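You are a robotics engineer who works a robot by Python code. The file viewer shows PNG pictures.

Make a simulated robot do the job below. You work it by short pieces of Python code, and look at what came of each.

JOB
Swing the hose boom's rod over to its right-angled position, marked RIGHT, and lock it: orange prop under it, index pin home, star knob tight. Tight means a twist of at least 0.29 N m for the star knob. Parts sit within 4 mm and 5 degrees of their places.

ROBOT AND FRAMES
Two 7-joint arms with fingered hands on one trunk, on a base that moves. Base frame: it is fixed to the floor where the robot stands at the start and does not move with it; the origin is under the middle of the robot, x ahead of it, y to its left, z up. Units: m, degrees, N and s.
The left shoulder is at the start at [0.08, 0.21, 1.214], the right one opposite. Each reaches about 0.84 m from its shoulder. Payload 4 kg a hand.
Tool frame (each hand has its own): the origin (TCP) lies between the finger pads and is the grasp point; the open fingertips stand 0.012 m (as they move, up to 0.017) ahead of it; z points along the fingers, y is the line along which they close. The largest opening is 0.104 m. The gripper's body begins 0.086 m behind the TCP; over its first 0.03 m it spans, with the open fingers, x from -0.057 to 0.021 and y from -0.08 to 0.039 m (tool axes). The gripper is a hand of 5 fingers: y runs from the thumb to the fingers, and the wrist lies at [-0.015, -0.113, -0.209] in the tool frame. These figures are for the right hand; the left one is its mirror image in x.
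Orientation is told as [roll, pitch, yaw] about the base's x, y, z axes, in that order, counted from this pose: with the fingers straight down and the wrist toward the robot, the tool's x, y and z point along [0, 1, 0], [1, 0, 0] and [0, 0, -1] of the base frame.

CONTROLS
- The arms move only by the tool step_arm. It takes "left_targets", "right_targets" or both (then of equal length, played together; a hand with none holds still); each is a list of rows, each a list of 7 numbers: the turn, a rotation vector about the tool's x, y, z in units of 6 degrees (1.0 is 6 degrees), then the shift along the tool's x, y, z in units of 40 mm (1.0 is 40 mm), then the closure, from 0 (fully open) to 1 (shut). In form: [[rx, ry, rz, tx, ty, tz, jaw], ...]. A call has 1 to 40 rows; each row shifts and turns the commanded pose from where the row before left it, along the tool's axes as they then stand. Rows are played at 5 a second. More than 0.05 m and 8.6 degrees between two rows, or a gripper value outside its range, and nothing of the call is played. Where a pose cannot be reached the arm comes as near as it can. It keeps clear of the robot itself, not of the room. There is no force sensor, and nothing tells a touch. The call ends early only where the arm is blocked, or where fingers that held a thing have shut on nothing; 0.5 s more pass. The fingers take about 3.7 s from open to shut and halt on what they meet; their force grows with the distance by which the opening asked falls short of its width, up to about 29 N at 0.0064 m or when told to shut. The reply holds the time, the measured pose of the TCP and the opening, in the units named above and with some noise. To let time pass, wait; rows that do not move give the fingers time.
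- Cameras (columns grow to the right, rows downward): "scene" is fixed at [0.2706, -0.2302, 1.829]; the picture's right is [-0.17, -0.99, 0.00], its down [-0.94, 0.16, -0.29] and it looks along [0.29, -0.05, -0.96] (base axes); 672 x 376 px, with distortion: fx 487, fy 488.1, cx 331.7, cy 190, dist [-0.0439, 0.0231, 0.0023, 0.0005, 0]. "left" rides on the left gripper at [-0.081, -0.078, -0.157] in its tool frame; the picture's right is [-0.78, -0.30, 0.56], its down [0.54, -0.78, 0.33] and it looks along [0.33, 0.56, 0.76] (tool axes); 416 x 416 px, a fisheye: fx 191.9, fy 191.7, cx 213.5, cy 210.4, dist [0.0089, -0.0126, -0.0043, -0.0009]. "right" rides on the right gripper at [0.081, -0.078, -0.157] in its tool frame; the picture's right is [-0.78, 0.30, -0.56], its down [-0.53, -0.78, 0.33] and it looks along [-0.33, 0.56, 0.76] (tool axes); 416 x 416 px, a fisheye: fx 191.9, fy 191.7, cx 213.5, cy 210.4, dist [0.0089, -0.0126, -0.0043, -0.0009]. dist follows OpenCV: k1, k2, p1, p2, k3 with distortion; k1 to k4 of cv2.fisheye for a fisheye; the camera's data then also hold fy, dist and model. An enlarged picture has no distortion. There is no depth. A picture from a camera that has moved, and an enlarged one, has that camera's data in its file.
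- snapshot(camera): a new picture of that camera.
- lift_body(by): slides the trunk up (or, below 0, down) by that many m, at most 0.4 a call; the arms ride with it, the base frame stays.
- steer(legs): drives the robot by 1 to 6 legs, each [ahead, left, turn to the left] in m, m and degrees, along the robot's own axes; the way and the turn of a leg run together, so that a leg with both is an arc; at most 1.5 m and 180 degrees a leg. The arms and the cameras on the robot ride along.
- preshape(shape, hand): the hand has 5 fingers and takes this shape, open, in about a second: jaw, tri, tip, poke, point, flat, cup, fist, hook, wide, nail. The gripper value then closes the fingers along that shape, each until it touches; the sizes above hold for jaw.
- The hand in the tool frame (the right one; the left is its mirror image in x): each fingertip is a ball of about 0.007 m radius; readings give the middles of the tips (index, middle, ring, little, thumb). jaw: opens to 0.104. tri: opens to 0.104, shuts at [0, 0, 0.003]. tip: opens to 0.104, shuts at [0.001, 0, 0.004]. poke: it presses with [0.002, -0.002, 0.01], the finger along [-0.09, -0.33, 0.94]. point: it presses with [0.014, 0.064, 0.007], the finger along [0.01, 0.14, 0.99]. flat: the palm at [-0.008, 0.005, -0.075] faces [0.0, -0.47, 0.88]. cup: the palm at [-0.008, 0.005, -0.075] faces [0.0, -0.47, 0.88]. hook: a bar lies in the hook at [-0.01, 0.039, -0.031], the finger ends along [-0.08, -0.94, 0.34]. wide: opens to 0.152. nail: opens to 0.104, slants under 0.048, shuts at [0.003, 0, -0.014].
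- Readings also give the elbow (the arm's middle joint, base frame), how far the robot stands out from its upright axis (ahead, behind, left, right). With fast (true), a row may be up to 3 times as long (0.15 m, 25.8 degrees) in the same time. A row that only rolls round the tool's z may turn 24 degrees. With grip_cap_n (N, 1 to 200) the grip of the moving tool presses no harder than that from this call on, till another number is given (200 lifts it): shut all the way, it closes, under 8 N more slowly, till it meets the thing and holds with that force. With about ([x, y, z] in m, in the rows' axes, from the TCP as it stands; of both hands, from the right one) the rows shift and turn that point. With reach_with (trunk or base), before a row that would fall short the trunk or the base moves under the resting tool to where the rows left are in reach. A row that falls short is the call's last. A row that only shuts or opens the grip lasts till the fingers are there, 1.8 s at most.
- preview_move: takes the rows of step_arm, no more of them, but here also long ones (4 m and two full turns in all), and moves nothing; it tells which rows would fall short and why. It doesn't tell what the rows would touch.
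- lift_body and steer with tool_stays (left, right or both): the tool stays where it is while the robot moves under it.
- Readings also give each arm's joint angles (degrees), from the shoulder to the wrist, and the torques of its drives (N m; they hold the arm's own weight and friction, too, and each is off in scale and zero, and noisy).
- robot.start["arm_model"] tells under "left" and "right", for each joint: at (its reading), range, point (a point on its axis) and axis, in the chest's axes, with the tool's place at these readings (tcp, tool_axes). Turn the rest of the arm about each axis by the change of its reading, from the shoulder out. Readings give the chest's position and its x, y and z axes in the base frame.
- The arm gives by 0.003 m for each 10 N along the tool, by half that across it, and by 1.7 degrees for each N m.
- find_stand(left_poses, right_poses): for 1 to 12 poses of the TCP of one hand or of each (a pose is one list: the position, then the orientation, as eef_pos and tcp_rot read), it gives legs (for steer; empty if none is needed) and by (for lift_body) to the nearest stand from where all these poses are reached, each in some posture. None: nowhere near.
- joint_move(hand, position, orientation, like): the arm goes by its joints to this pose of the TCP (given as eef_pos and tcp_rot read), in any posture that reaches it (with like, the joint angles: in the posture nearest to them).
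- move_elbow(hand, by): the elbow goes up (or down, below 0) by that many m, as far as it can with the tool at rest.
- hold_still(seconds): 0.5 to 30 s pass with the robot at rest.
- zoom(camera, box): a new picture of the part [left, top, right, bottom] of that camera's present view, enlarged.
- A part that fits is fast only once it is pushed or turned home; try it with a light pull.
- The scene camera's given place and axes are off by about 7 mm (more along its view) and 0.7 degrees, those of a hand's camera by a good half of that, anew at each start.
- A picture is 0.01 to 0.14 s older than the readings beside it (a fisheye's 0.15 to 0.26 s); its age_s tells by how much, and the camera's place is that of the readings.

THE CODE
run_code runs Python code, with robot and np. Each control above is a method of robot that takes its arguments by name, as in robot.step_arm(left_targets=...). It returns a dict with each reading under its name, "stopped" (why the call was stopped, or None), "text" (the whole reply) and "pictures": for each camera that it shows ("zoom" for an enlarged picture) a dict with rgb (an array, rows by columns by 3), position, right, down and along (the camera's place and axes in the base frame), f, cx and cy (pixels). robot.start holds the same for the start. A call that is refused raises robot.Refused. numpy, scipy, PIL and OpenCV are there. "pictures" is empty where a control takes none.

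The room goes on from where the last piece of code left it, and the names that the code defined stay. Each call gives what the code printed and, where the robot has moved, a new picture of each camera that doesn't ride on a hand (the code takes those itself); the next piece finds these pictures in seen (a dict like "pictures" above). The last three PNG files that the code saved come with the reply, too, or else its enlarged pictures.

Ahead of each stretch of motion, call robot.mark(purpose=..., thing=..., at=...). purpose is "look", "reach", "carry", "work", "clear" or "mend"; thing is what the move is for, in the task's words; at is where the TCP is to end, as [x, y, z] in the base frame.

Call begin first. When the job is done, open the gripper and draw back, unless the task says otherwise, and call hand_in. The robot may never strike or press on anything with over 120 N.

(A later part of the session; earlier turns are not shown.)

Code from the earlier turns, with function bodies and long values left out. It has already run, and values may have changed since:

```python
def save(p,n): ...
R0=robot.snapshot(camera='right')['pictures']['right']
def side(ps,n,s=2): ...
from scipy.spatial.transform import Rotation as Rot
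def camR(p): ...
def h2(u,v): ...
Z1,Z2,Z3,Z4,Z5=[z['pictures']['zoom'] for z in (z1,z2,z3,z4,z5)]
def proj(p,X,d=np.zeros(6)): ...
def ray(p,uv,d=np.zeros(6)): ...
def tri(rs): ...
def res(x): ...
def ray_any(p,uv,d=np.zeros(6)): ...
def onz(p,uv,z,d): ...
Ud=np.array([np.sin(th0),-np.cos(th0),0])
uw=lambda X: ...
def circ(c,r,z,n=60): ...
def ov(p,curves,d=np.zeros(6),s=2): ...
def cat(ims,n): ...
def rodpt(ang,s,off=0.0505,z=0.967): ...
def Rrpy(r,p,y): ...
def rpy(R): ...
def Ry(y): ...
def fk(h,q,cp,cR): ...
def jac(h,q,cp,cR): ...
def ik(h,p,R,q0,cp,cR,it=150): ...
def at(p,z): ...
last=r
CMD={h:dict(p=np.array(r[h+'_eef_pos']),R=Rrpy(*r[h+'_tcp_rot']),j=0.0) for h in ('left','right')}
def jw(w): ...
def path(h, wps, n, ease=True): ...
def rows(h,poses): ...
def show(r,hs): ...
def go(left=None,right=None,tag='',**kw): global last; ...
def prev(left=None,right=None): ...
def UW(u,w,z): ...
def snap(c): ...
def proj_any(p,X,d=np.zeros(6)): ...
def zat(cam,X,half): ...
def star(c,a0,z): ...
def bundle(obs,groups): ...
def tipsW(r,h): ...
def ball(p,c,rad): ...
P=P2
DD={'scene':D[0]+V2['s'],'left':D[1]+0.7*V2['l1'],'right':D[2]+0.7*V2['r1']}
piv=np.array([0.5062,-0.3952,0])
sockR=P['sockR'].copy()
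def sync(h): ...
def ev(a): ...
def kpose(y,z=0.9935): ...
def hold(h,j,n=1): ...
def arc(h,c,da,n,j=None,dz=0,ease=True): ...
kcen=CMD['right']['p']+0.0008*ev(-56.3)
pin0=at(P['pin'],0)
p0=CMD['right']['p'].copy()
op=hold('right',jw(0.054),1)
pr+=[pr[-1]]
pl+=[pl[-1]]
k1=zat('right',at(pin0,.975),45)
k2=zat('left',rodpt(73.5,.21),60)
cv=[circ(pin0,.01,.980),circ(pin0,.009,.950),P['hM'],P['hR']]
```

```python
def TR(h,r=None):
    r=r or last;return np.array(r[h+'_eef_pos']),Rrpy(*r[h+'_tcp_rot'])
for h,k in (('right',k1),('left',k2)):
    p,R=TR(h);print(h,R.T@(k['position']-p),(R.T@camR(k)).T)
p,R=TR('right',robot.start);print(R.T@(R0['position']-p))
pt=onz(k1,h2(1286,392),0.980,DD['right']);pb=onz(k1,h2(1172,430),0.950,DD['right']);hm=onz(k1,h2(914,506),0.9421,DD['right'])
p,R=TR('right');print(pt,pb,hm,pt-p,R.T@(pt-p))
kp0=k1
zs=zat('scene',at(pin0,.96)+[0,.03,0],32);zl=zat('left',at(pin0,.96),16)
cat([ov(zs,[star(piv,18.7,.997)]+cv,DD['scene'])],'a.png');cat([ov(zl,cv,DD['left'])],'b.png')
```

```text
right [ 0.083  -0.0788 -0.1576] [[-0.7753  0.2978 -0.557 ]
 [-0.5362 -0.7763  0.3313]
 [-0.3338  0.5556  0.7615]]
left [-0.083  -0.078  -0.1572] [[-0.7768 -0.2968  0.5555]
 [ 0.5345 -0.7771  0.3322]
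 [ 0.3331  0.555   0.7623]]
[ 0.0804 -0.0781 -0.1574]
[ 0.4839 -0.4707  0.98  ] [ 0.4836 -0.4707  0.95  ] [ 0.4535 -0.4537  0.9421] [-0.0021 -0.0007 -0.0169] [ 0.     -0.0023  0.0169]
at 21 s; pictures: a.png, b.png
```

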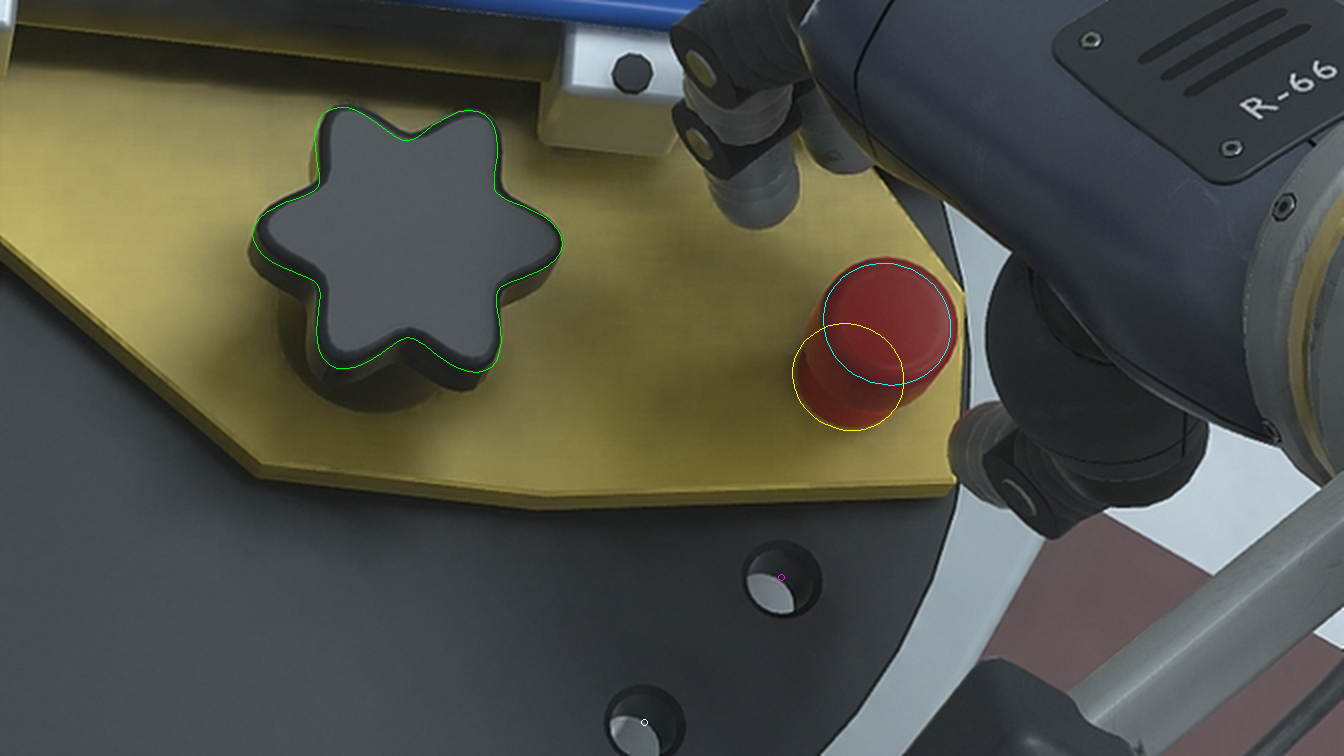

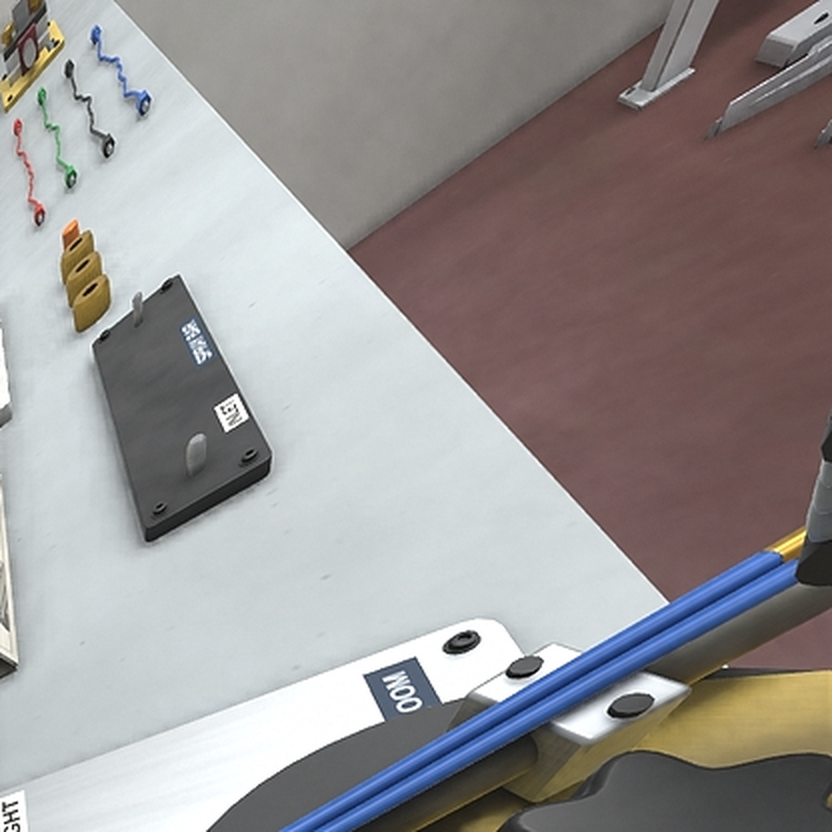

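```python
gp=at(CMD['right']['p']+CMD['right']['R']@np.array([-0.0012,-0.0015,0]),0.977)
pr=path('right',[(gp,20,jw(0.034))],5);pl=path('left',[(rodpt(73.5,.21,z=0.967),-16.5,jw(0.034))],5)
pr+=[(gp,Ry(20),1.0)]*5;pl+=[pl[-1]]*5
r=go(pl,pr,tag='pingrip',grip_cap_n=20)
k1=zat('right',at(pin0,.97),45);k2=zat('left',rodpt(73.5,.21),60)
cv=[circ(pin0,.01,.980),circ(pin0,.009,.950),P['hM'],P['hR']]
cat([ov(k2,[np.array([rodpt(73.5,s,z=.981) for s in (.1,.3)])],DD['left']),ov(k1,cv,DD['right'])],'a.png')
```

```text
t 24.6 stopped None chest z 1.2123
left [0.6116, -0.2089, 0.9683] [0.0, 0.1, -16.5] err mm [-2.7 -0.7  1.3] [0.  0.1 0. ] w 0.0354
   q [-43.1, 72.1, 82.5, 101.7, -53.9, -69.0, -33.3] tau [-0.5, 10.57, -5.22, 3.33, 0.33, 0.73, 0.06] elbow [-0.3039 -0.0806  1.1202]
   tips [[-0.0085, 0.0245, 0.0041], [0.0087, 0.0236, 0.0036], [0.0001, -0.0246, 0.0023]]
right [0.4829, -0.4707, 0.977] [0.2, -0.2, 20.2] err mm [-0.6  0.8  0. ] [ 0.2 -0.2  0.2] w 0.012
   q [17.0, 80.3, -79.3, 60.4, 89.6, -59.4, -22.6] tau [-0.01, 13.14, 4.33, 1.92, 0.06, 0.68, 0.03] elbow [-0.2176 -0.3987  1.1587]
   tips [[0.0103, 0.0107, 0.0044], [-0.0075, 0.0141, 0.005], [0.0001, -0.0138, 0.0034]]
at 25 s; pictures: scene, a.png
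```

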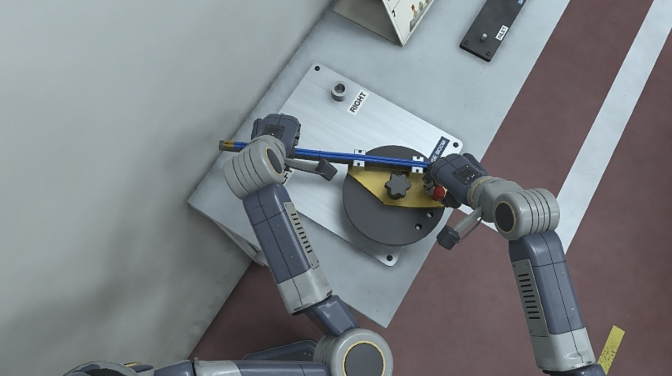

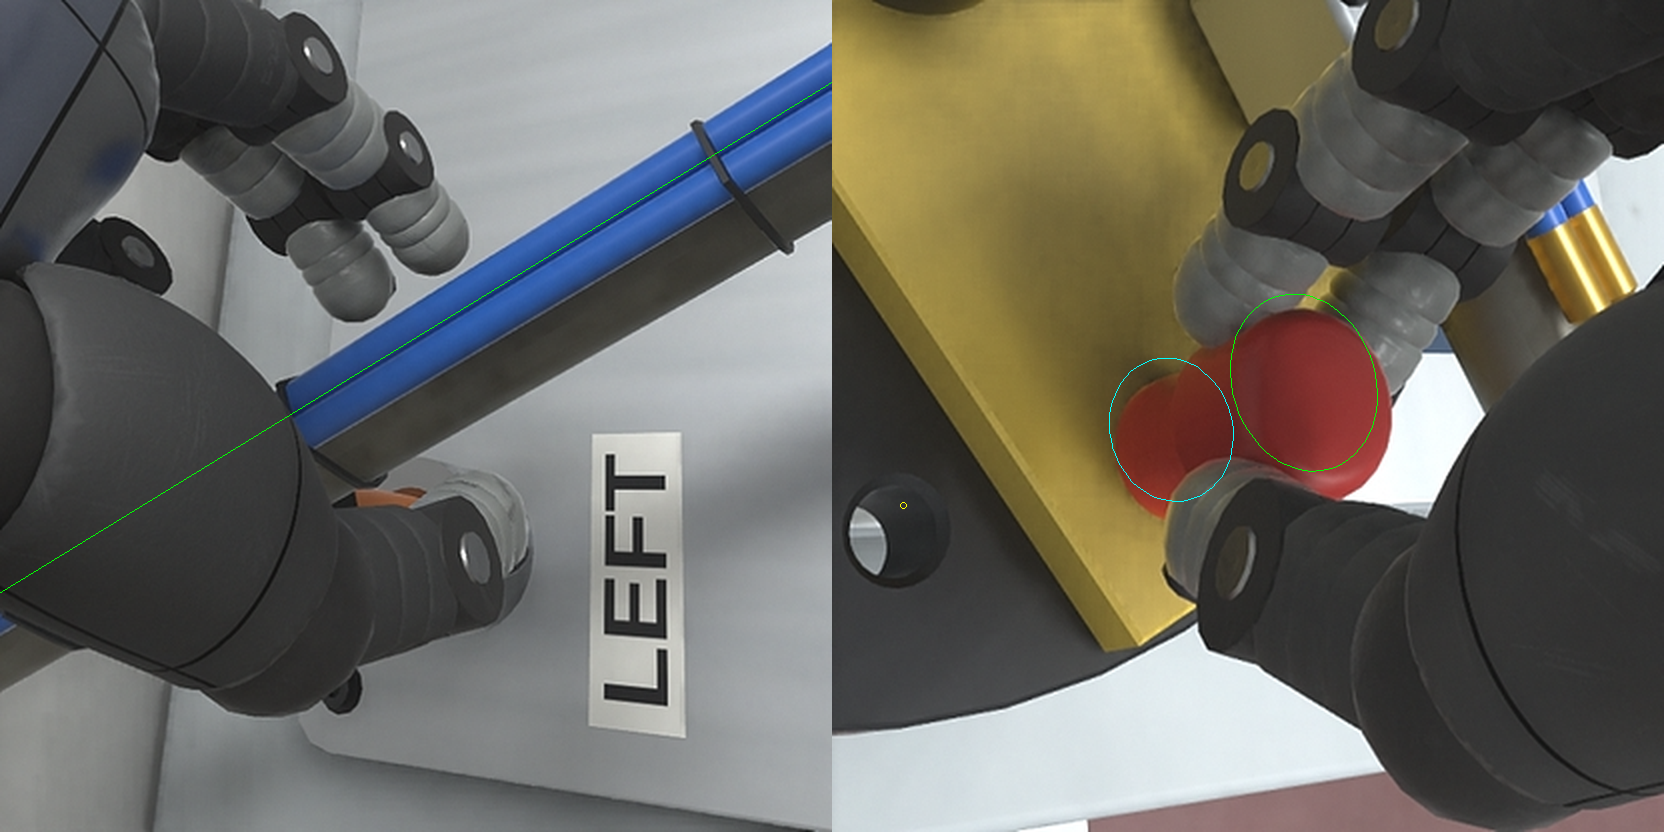

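```python
kgrip=k1;rgrip=r;gp0=CMD['right']['p'].copy()
robot.mark(purpose='work',thing='index pin',at=[float(gp0[0]),float(gp0[1]),0.989])
r=go(right=path('right',[(gp0+[0,0,0.012],20,1.0)],4)+[(gp0+[0,0,0.012],Ry(20),1.0)],tag='pinpull')
k1=zat('right',at(pin0,.97),45)
zs=zat('scene',at(pin0,.96)+[0,.03,0],32)
cv=[circ(pin0,.01,.992),circ(pin0,.009,.962),circ(pin0,.005,.950),P['hM'],P['hR']]
cat([ov(k1,cv,DD['right'])],'a.png');cat([ov(zs,cv,DD['scene'])],'b.png')
```

```text
t 25.7 stopped None chest z 1.2123
right [0.4845, -0.4723, 0.9885] [0.2, -0.2, 20.2] err mm [ 1.  -0.8 -0.5] [ 0.2 -0.2  0.2] w 0.012
   q [17.0, 81.4, -78.5, 60.5, 89.9, -60.7, -22.1] tau [-0.17, 13.67, 4.87, 1.49, 0.11, 0.72, 0.08] elbow [-0.2177 -0.3956  1.1623]
   tips [[0.0103, 0.0107, 0.0044], [-0.0075, 0.0141, 0.005], [0.0001, -0.0138, 0.0034]]
at 26 s; pictures: scene, a.png, b.png
```

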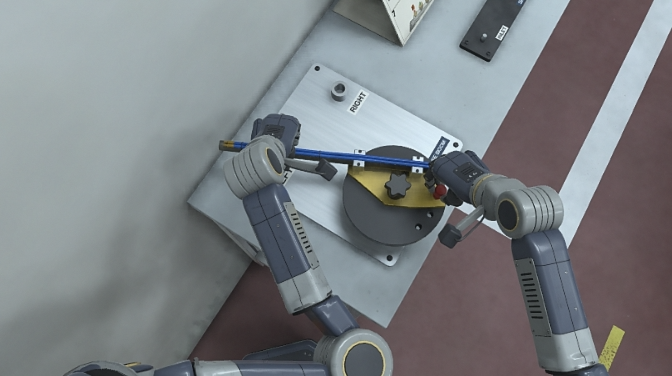

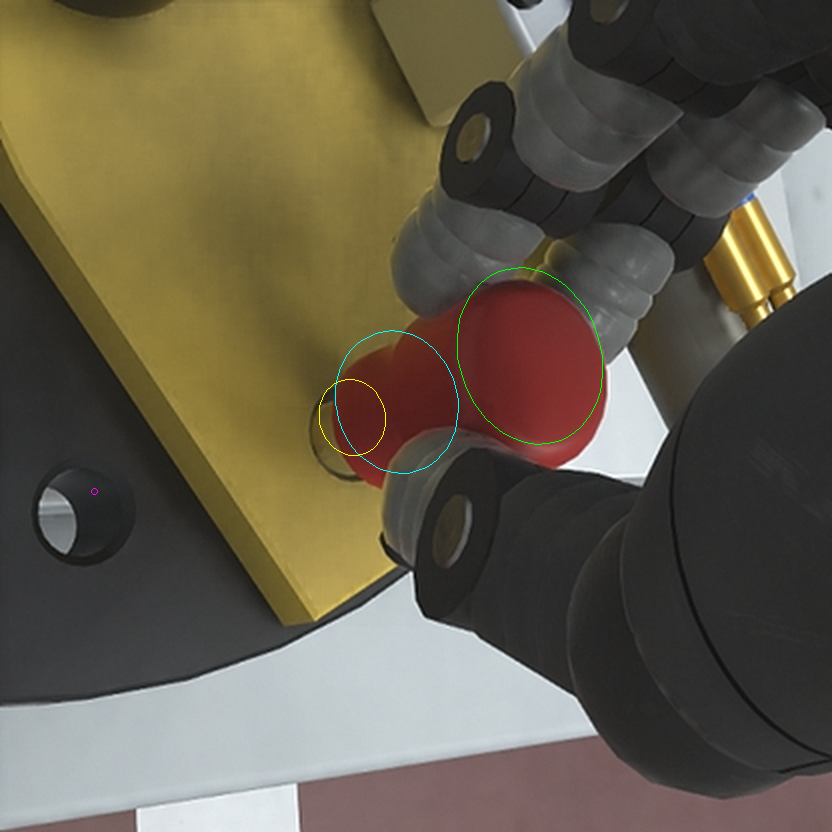

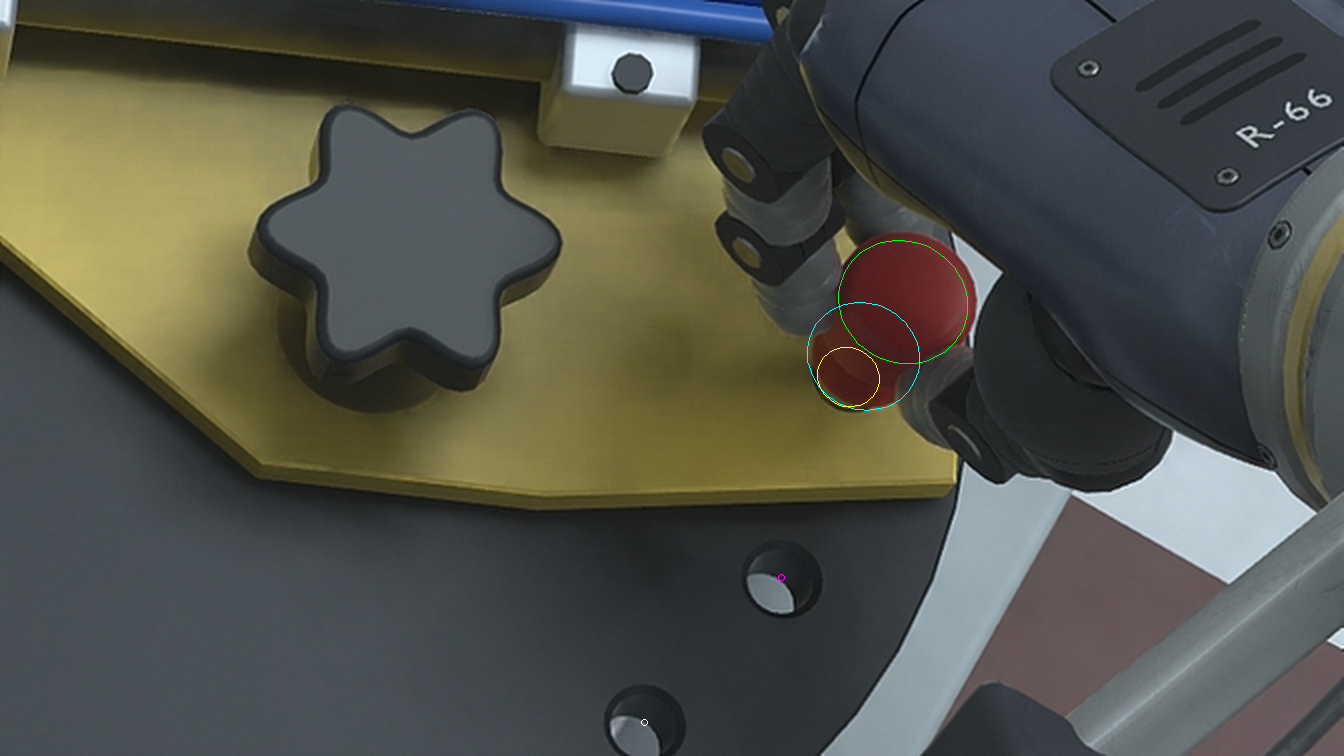

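```python
robot.mark(purpose='work',thing='index pin',at=[float(gp0[0]),float(gp0[1]),1.022])
pr=path('right',[(gp0+[0,0,0.045],20,1.0)],7);pr+=[pr[-1]]
r=go(right=pr,tag='free')
k1=zat('right',at(pin0,.985),50)
zs=zat('scene',at(pin0,.96)+[0,.03,0],32)
cv=[circ(pin0,.01,1.025),circ(pin0,.009,.995),circ(pin0,.005,.950),P['hM'],P['hR']]
lf=snap('left')
cat([ov(k1,[],DD['right']),ov(lf,[])],'a.png');cat([ov(zs,cv,DD['scene'])],'b.png')
```

```text
t 27.4 stopped None chest z 1.216
right [0.4828, -0.4727, 1.021] [0.2, -0.2, 20.2] err mm [-0.7 -1.2 -1. ] [ 0.2 -0.2  0.2] w 0.012
   q [16.9, 85.0, -77.3, 60.6, 91.9, -63.4, -21.0] tau [-0.15, 13.69, 4.57, 0.58, 0.09, 0.73, 0.08] elbow [-0.2129 -0.3966  1.1854]
   tips [[0.0103, 0.0107, 0.0044], [-0.0088, 0.0148, 0.0033], [0.0013, -0.0133, 0.0032]]
at 27 s; pictures: scene, a.png, b.png
```

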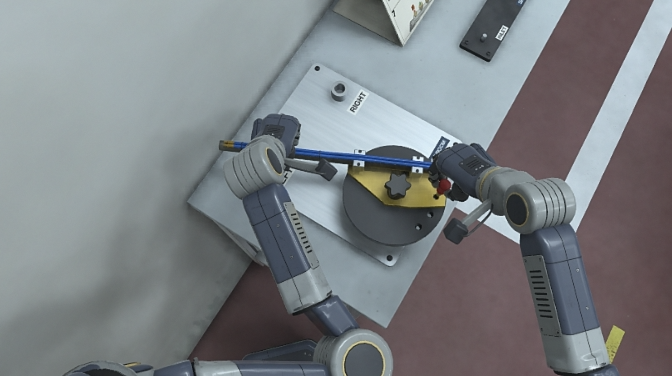

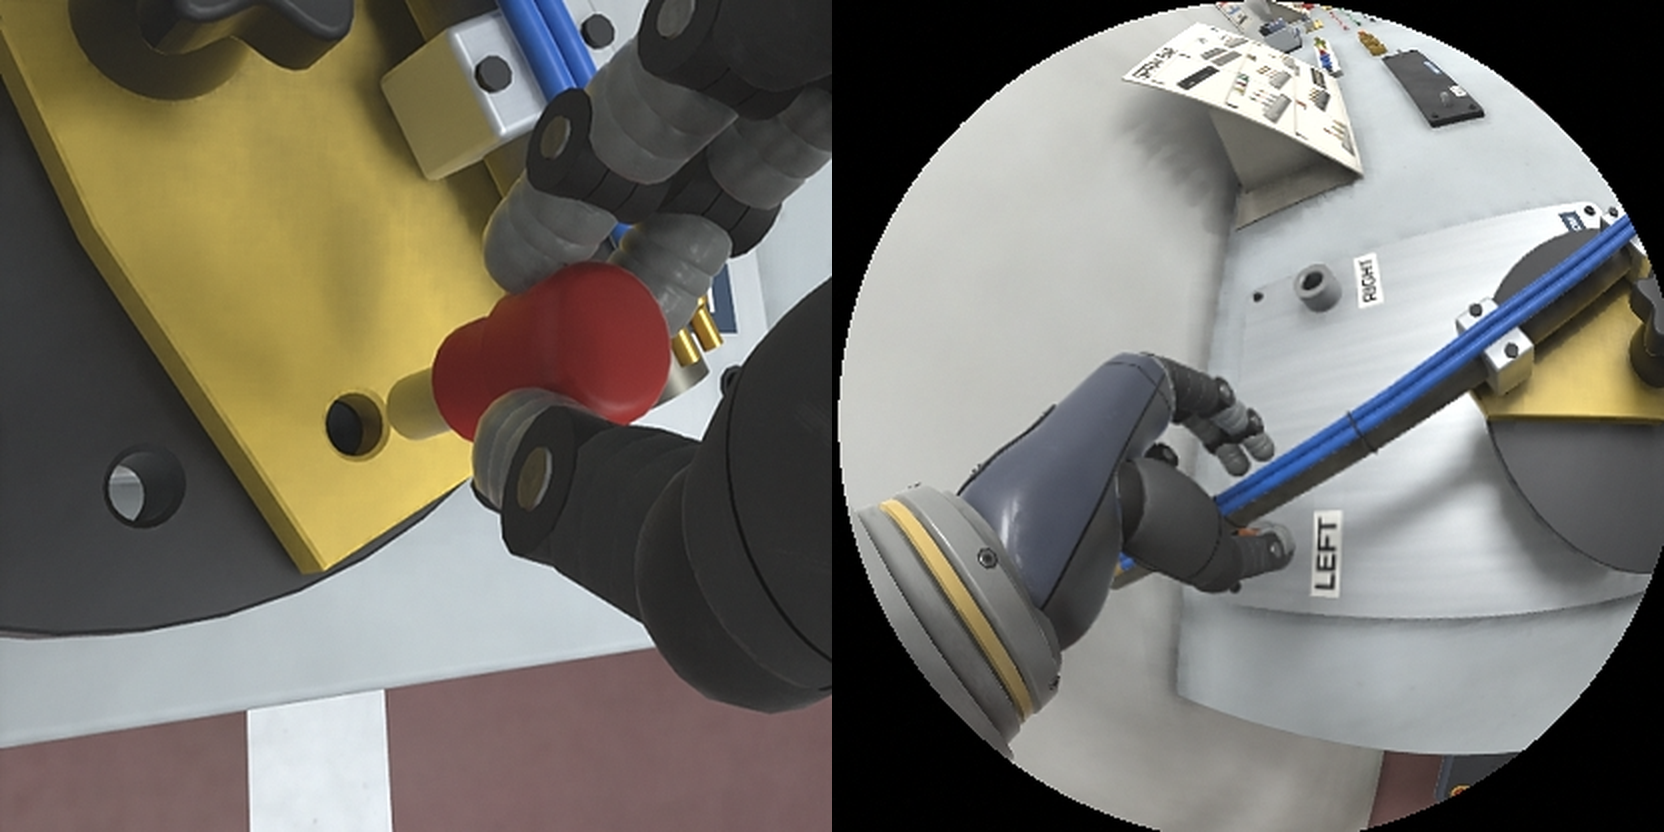

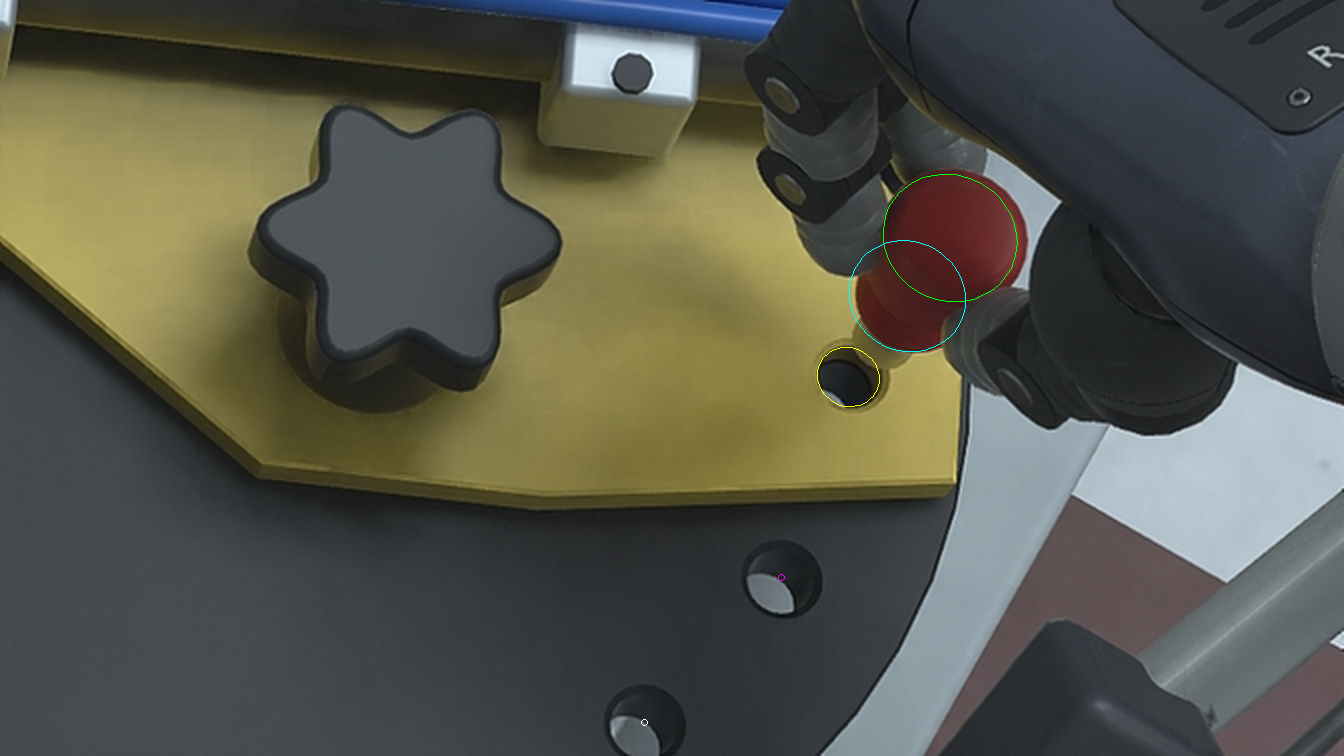

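```python
kref=k1;zsref=zs;rref=r
robot.mark(purpose='work',thing='hose boom rod',at=[float(x) for x in rodpt(48.5,.21)])
pl=hold('left',1.0,3)+arc('left',piv,-4,4,j=1.0)
r=go(left=pl,tag='swing4',grip_cap_n=12)
zs=robot.zoom(camera='scene',box=[200,60,480,260])['pictures']['zoom']
def rodline(a,z=.981): return np.array([rodpt(a,s,z=z) for s in (-.09,.31)])
k2=zat('left',rodpt(69.5,.21),60)
cat([ov(zs,[rodline(69.5)],DD['scene'])],'b.png');cat([ov(k2,[np.array([rodpt(69.5,s,z=.981) for s in (.1,.3)])],DD['left'])],'a.png')
```

```text
t 30.4 stopped None chest z 1.2161
left [0.6242, -0.2171, 0.9693] [-0.2, -0.3, -20.4] err mm [-2.8 -0.9  2.3] [-0.2 -0.3  0.1] w 0.017
   q [-40.0, 72.1, 81.9, 98.5, -51.3, -69.8, -36.9] tau [-0.18, 11.6, -5.15, 2.15, 0.7, 0.53, 0.11] elbow [-0.2939 -0.07    1.1204]
   tips [[-0.009, 0.0146, 0.003], [0.0087, 0.0134, 0.0035], [0.0, -0.0142, 0.0026]]
at 30 s; pictures: scene, b.png, a.png
```

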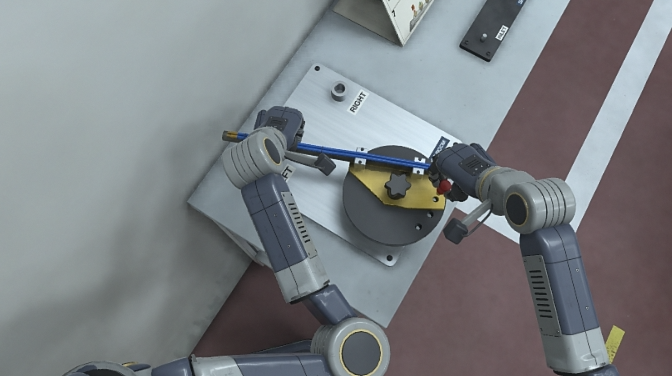

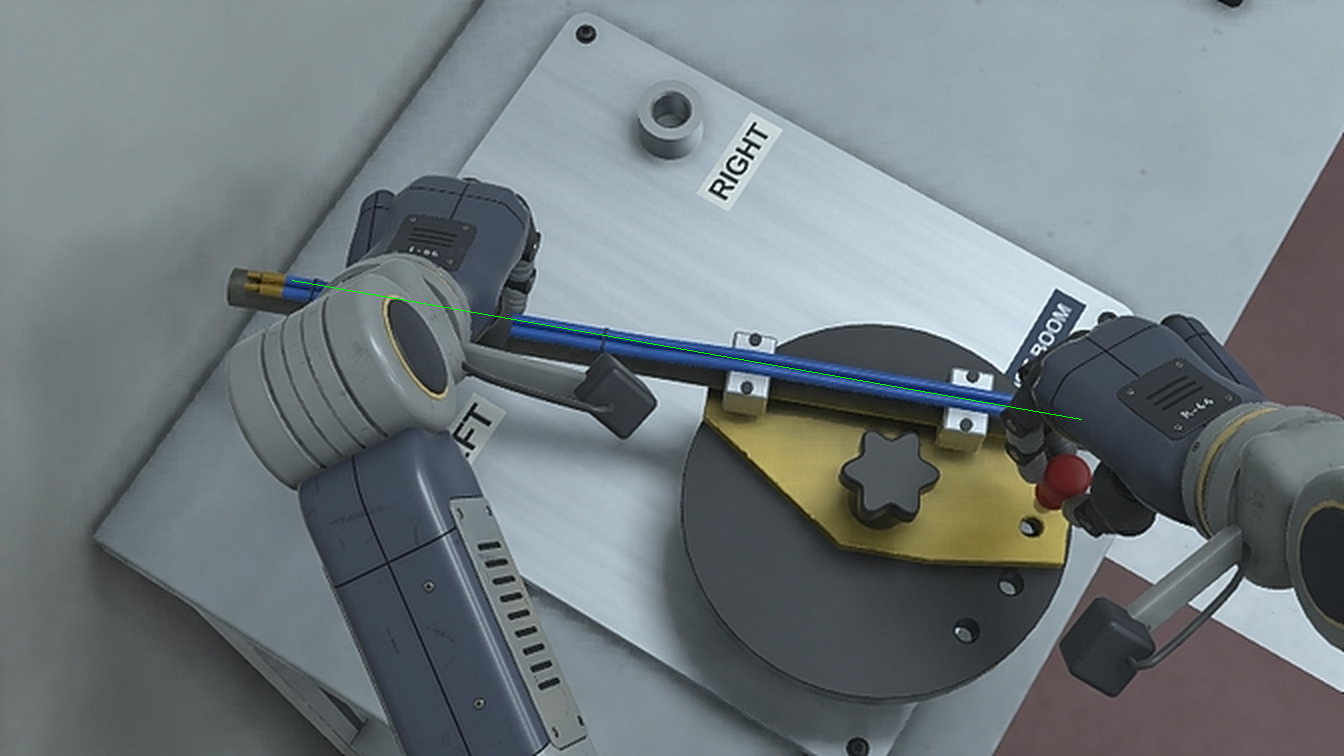

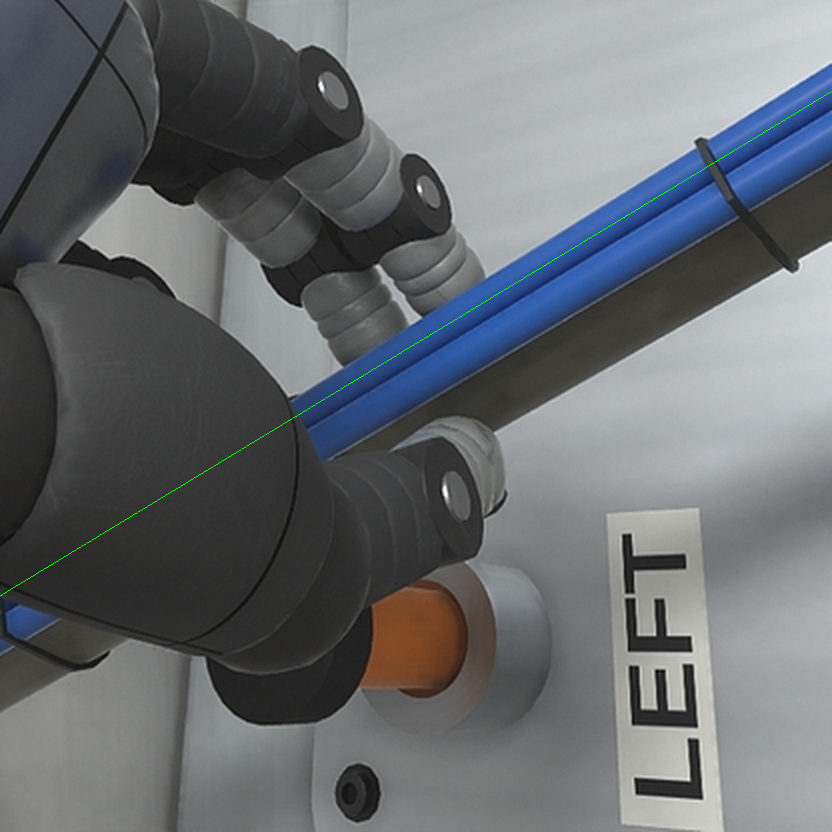

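```python
s2=lambda u,v:((u+0.5)/2-0.5,(v+0.5)/2-0.5)
hL_s=onz(zsref,s2(849,376),0.950,DD['scene']);hR_s=onz(zsref,s2(645,725),0.9421,DD['scene']);hM_s=onz(zsref,s2(782,579),0.9421,DD['scene'])
for h in (hL_s,hM_s,hR_s): print(h,np.linalg.norm((h-piv)[:2]),np.degrees(np.arctan2(*(h-piv)[[1,0]])))
print('rod tip radius',np.linalg.norm((onz(Z4,(53,120),0.965,DD['scene'])-piv)[:2]))
dpin=at(hR_s-hL_s,0);pR0=CMD['right']['p'].copy()
robot.mark(purpose='work',thing='hose boom rod',at=[float(x) for x in rodpt(48.5,.21)])
pl=arc('left',piv,-21,11)
pr=path('right',[(pR0+at(hM_s-hL_s,0),20,1.0),(pR0+dpin,20,1.0)],11)
prev(pl,pr)
r=go(pl,pr,tag='swing25')
zs=robot.zoom(camera='scene',box=[200,40,480,260])['pictures']['zoom']
cat([ov(zs,[rodline(48.5),star(piv,18.7,.997)],DD['scene'])],'b.png')
sockL=rodpt(73.5,.2635,z=.8985);print(sockL)
k2=zat('left',at(sockL,.92),45);k1=zat('right',at(hR_s,.985),50)
prC=[circ(sockL,.019,.8985),circ(sockL,.019,.874),circ(sockL,.016,.951),circ(sockL,.016,.940)]
cat([ov(k2,prC,DD['left']),ov(k1,[],DD['right'])],'a.png')
```

```text
[ 0.4847 -0.47    0.95  ] 0.0778280219867896 -106.07208715157921
[ 0.4551 -0.4535  0.9421] 0.07753818117736976 -131.2549703102758
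[ 0.4352 -0.4263  0.9421] 0.07748229031228762 -156.34489388543247
rod tip radius 0.34905898523081486
every row is in reach
left fingertips at the last pose, as now bent (base frame): [[0.688, -0.289, 0.966], [0.699, -0.275, 0.965], [0.695, -0.25, 1.034], [0.703, -0.24, 1.039], [0.671, -0.262, 0.967]]
right fingertips at the last pose, as now bent (base frame): [[0.443, -0.415, 1.017], [0.451, -0.43, 1.018], [0.44, -0.452, 1.087], [0.442, -0.464, 1.091], [0.42, -0.431, 1.018]]
t 32.9 stopped None chest z 1.2141
left [0.6818, -0.2722, 0.9693] [-0.1, 0.1, -41.2] err mm [-1.4 -0.8  2.3] [-0.1  0.1  0.3] w 0.0166
   q [-25.9, 76.1, 79.2, 77.1, -45.4, -73.0, -51.6] tau [-0.97, 14.42, -4.87, 2.92, 0.71, 0.39, 0.09] elbow [-0.2492 -0.0148  1.1403]
   tips [[-0.009, 0.0135, 0.0029], [0.0087, 0.0134, 0.0035], [0.0, -0.0142, 0.0026]]
right [0.4354, -0.4273, 1.0216] [0.2, -0.2, 20.2] err mm [ 1.3  0.5 -0.4] [ 0.2 -0.2  0.2] w 0.0121
   q [24.5, 84.7, -79.8, 79.7, 87.6, -62.2, -7.9] tau [0.08, 11.9, 5.05, 0.28, -0.05, 0.78, 0.03] elbow [-0.231  -0.4323  1.1828]
   tips [[0.0092, 0.0111, 0.0037], [-0.0076, 0.0146, 0.0039], [-0.0008, -0.0152, 0.0024]]
[ 0.6295 -0.1569  0.8985]
at 33 s; pictures: scene, b.png, a.png
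```

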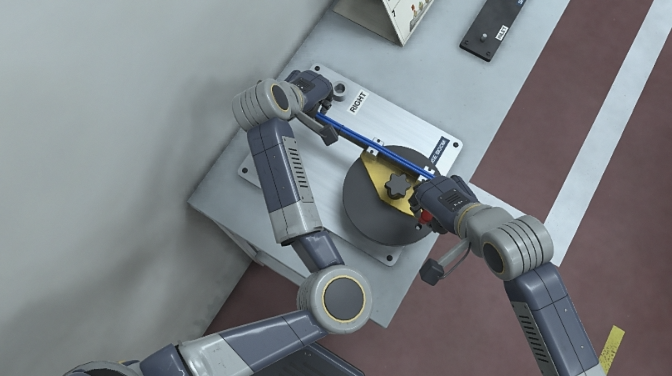

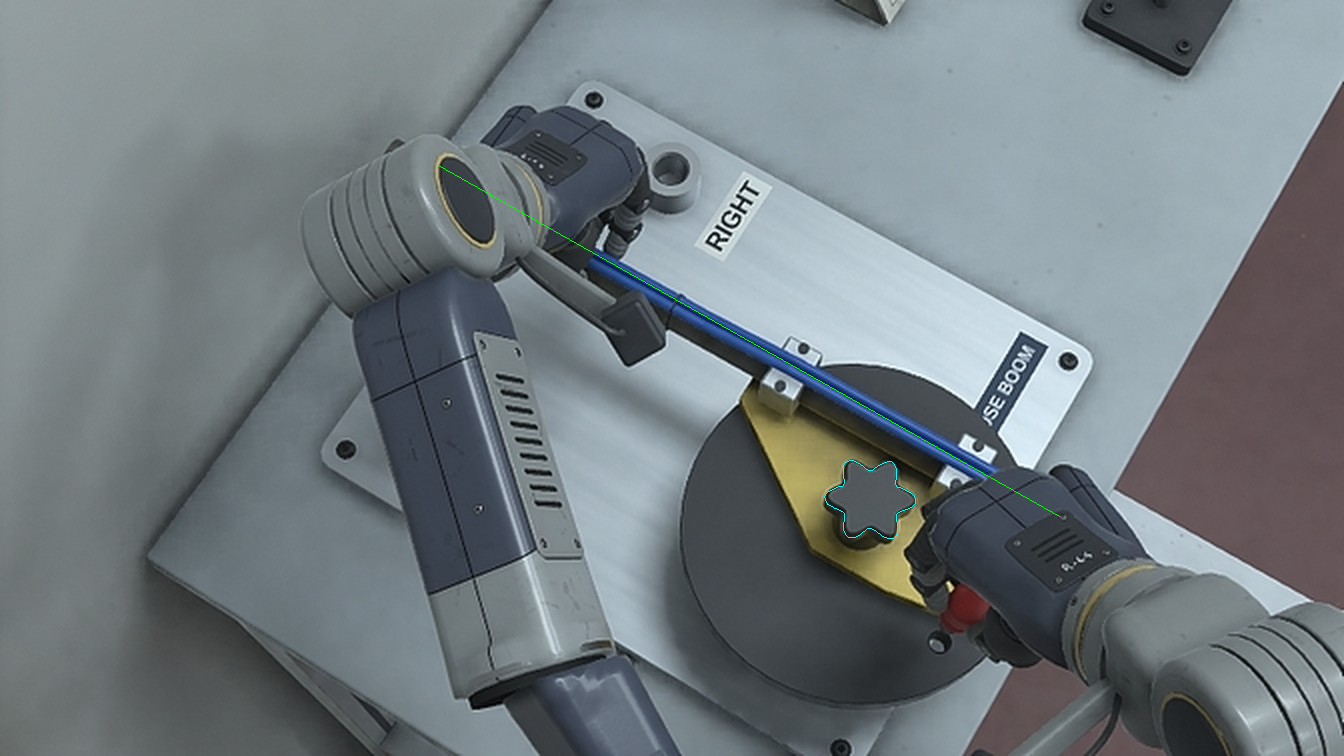

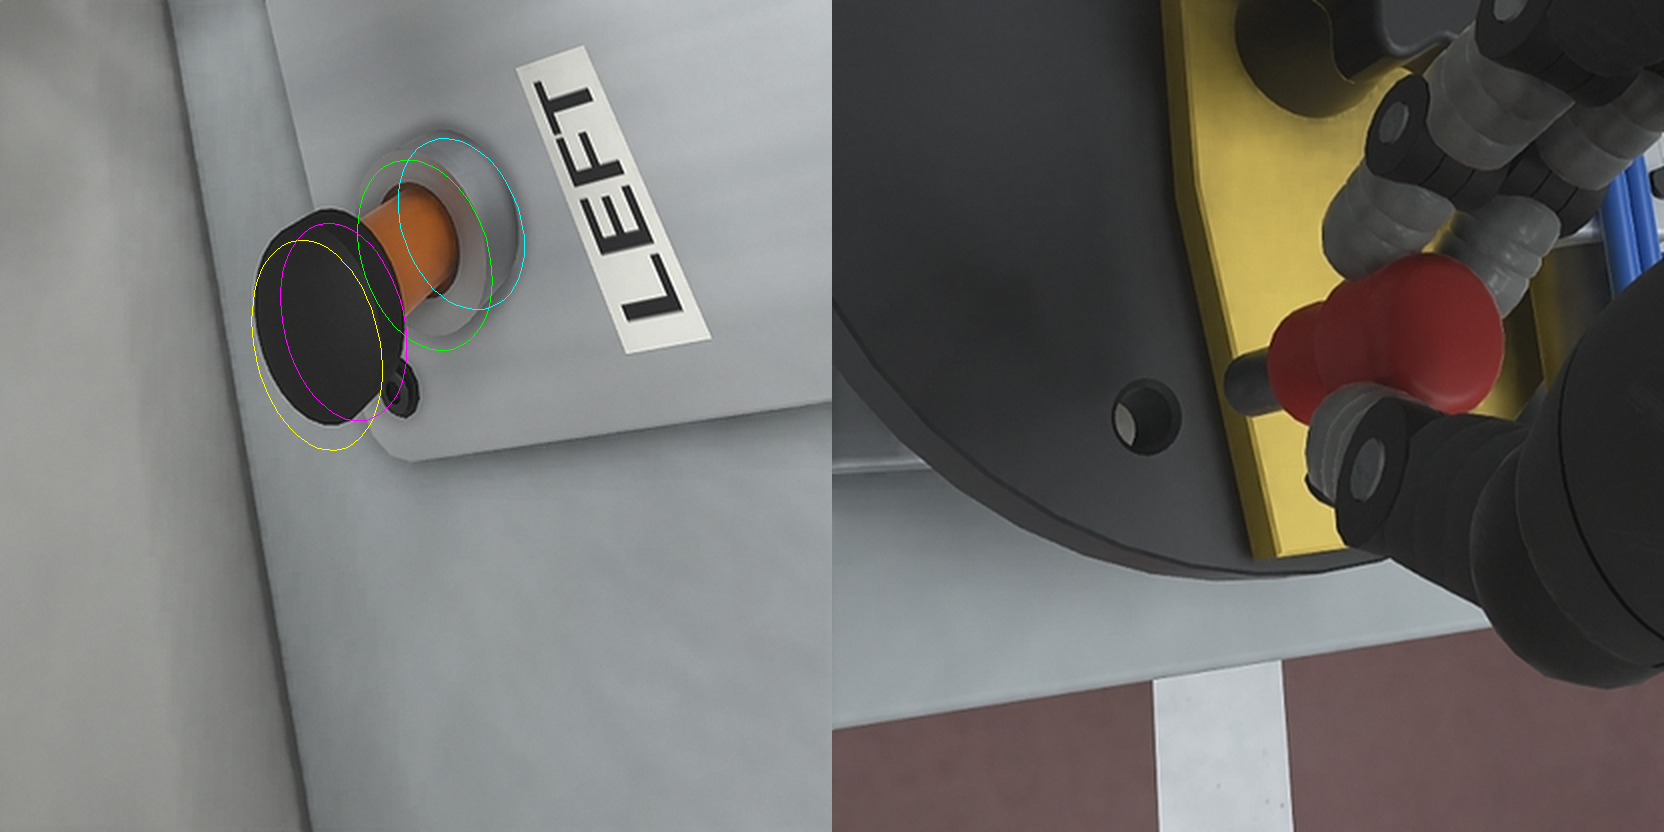

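```python
robot.mark(purpose='reach',thing='orange prop',at=[float(sockL[0]),float(sockL[1]),0.949])
pRod=CMD['left']['p'].copy();RRod=CMD['left']['R'].copy()
offL=np.array([0.0015,0.0007,-0.0018])   # commanded minus measured, from the last readings
op=hold('left',jw(0.04),2);CMD['left']['j']=jw(0.04)
pl=op+path('left',[(pRod+[0,0,0.034],-41,jw(0.046)),(at(sockL,0.998)+offL+0.02*Ud,-35,jw(0.05)),(at(sockL,0.972)+offL,-35,jw(0.05))],13);pl+=[pl[-1]]
prev(left=pl)
r=go(left=pl,tag='free')
k2=zat('left',at(sockL,.93),45)
cat([ov(k2,prC,DD['left']),ov(snap('left'),[])],'a.png')
```

```text
every row is in reach
left fingertips at the last pose, as now bent (base frame): [[0.637, -0.172, 0.969], [0.647, -0.158, 0.968], [0.641, -0.133, 1.037], [0.647, -0.123, 1.043], [0.618, -0.148, 0.97]]
t 37.3 stopped None chest z 1.213
left [0.6309, -0.1577, 0.9711] [0.0, -0.1, -35.2] err mm [-0.1 -1.5  0.9] [ 0.  -0.1 -0.2] w 0.048
   q [-28.3, 72.9, 83.2, 102.3, -40.6, -83.8, -64.7] tau [-0.48, 10.87, -4.94, 2.98, 0.68, 0.4, 0.12] elbow [-0.2548 -0.0223  1.1247]
   tips [[-0.009, 0.0316, 0.0041], [0.0089, 0.032, 0.0041], [-0.0004, -0.0319, 0.0035]]
at 37 s; pictures: scene, a.png
```

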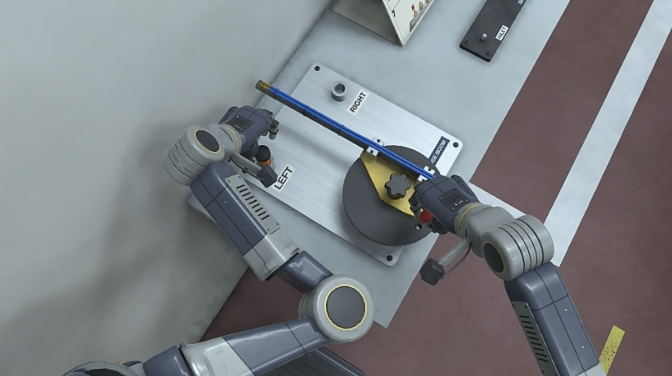

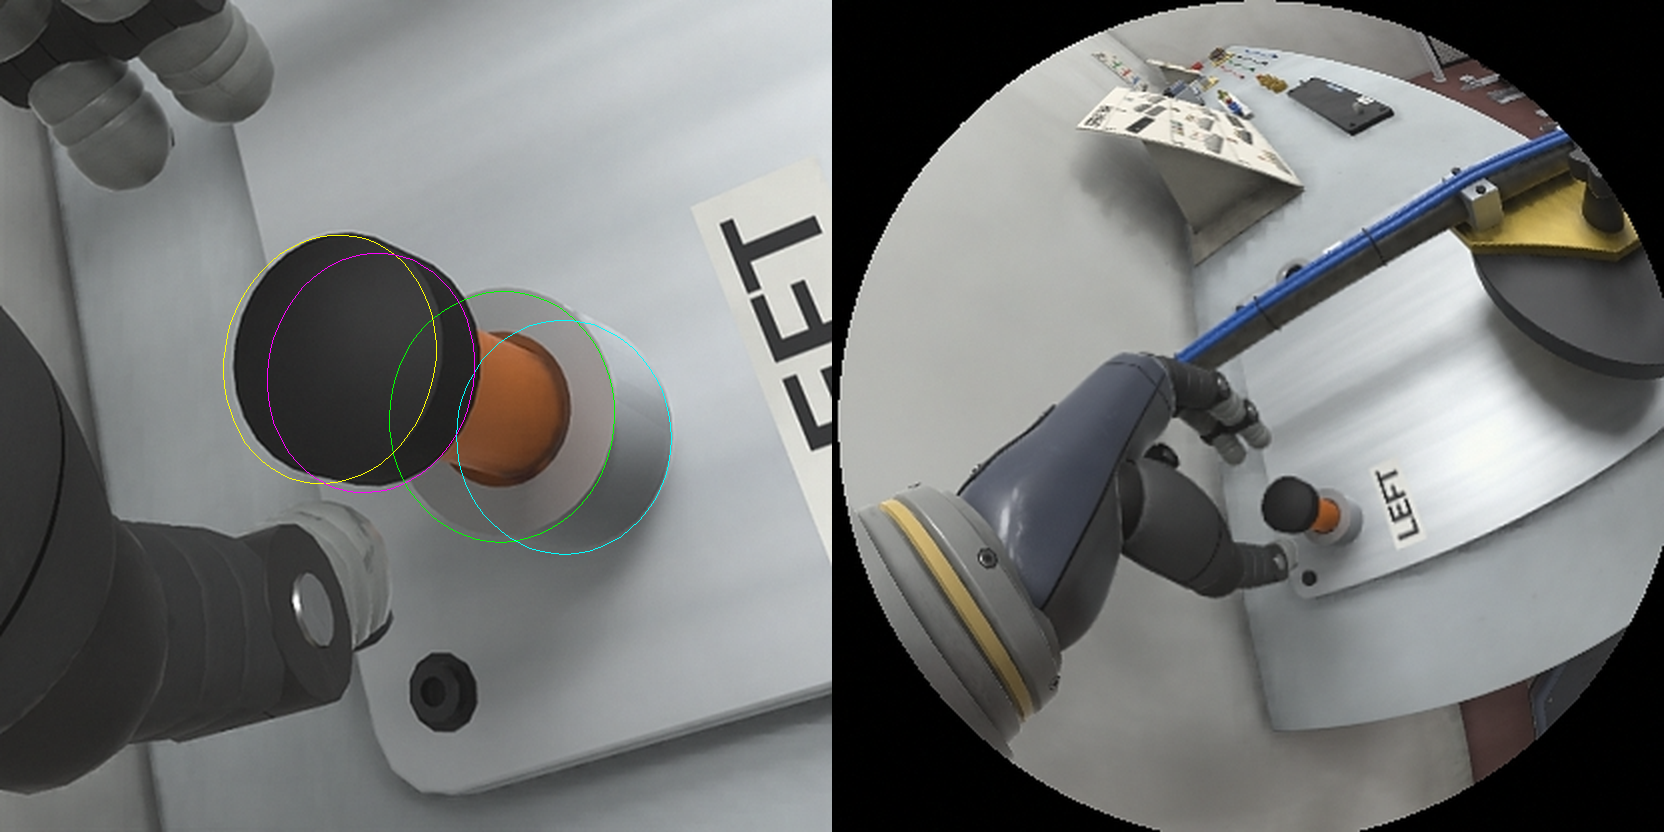

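```python
CAMT={'left':np.array([-0.081,-0.078,-0.157]),'right':np.array([0.081,-0.078,-0.157])}
def tcp_est(h,k):
    p,R=TR(h);pc=k['position']-R@CAMT[h];print(h,'tcp read',p,'from cam',pc,'cmd',CMD[h]['p']);return (p+pc)/2
e=tcp_est('left',k2)
gl=CMD['left']['p']+(np.array([0.6299,-0.1573,0.948])-e)
pl=path('left',[(gl,-35,jw(0.044))],5)+[(gl,Ry(-35),1.0)]*5
r=go(left=pl,tag='propgrip',grip_cap_n=20)
k2=zat('left',at(sockL,.93),45);tcp_est('left',k2)
cat([ov(k2,prC,DD['left'])],'a.png')
```

```text
left tcp read [ 0.6309 -0.1577  0.9711] from cam [ 0.6313 -0.1584  0.9714] cmd [ 0.631  -0.1562  0.9702]
t 41.1 stopped None chest z 1.2125
left [0.6288, -0.1566, 0.9486] [0.0, -0.1, -35.2] err mm [-1.  -1.2  1.7] [ 0.  -0.1 -0.2] w 0.0245
   q [-29.1, 70.9, 86.5, 102.0, -38.0, -81.2, -65.9] tau [-0.21, 11.3, -5.15, 3.27, 0.68, 0.35, 0.07] elbow [-0.2567 -0.0231  1.118 ]
   tips [[-0.0093, 0.0196, 0.0036], [0.0101, 0.019, 0.0034], [0.0003, -0.0208, 0.0032]]
left tcp read [ 0.6288 -0.1566  0.9486] from cam [ 0.6298 -0.1571  0.9469] cmd [ 0.6298 -0.1554  0.9469]
at 41 s; pictures: scene, a.png
```

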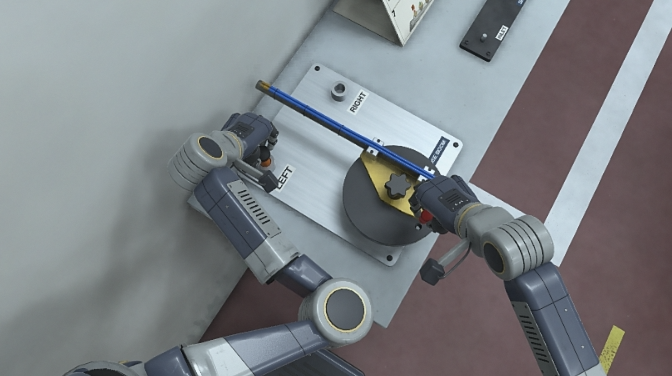

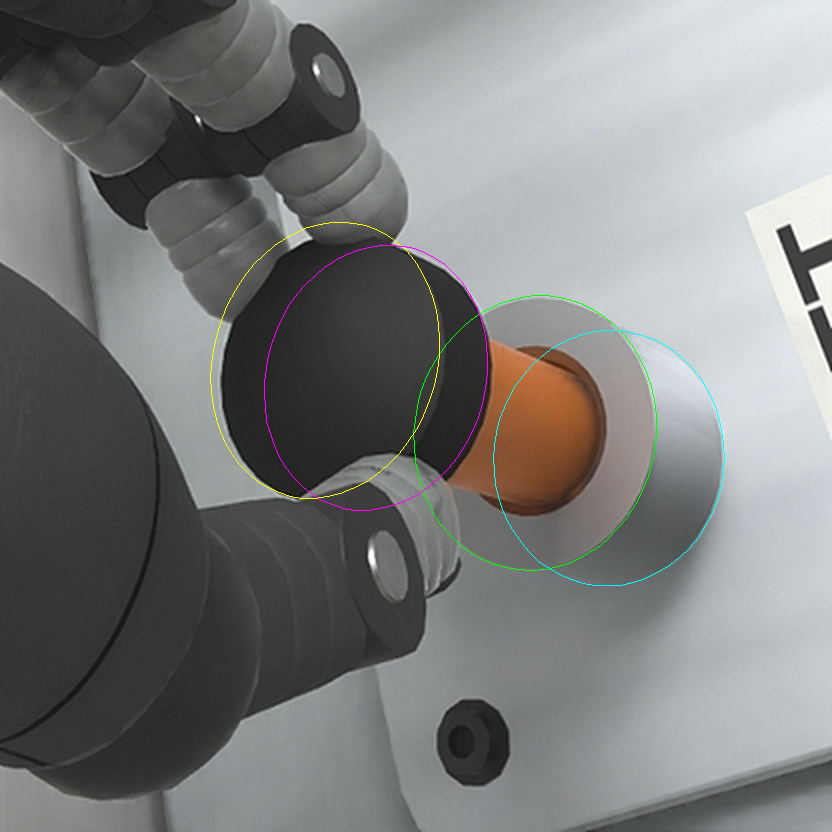

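```python
kprop0=k2;gl0=CMD['left']['p'].copy()
robot.mark(purpose='carry',thing='orange prop',at=[float(sockR[0]),float(sockR[1]),0.948])
pl=path('left',[(gl0+[0,0,0.038],-35,1.0)],7);pl+=[pl[-1]]
r=go(left=pl,tag='free')
kpropref=zat('left',at(sockL,.94),45);tcp_est('left',kpropref)
prC2=[circ(sockL,.019,.8985),circ(sockL,.0117,.8985),circ(sockL,.016,.950+.038),circ(sockL,.010,.874+.038)]
zs=zat('scene',at(sockL,.92),32)
cat([ov(kpropref,prC2,DD['left'])],'a.png');cat([ov(zs,prC2,DD['scene'])],'b.png')
```

```text
t 42.8 stopped None chest z 1.2125
left [0.6293, -0.1563, 0.9881] [0.0, -0.1, -35.2] err mm [-0.5 -0.9  3.2] [ 0.  -0.1 -0.2] w 0.0231
   q [-28.0, 74.5, 81.2, 103.0, -42.6, -85.7, -64.3] tau [0.09, 11.34, -5.07, 2.5, 0.62, 0.32, 0.11] elbow [-0.2509 -0.0245  1.1294]
   tips [[-0.0093, 0.0196, 0.0036], [0.0099, 0.0195, 0.0038], [0.0003, -0.0208, 0.0032]]
left tcp read [ 0.6293 -0.1563  0.9881] from cam [ 0.6294 -0.1582  0.9866] cmd [ 0.6298 -0.1554  0.9849]
at 43 s; pictures: scene, a.png, b.png
```

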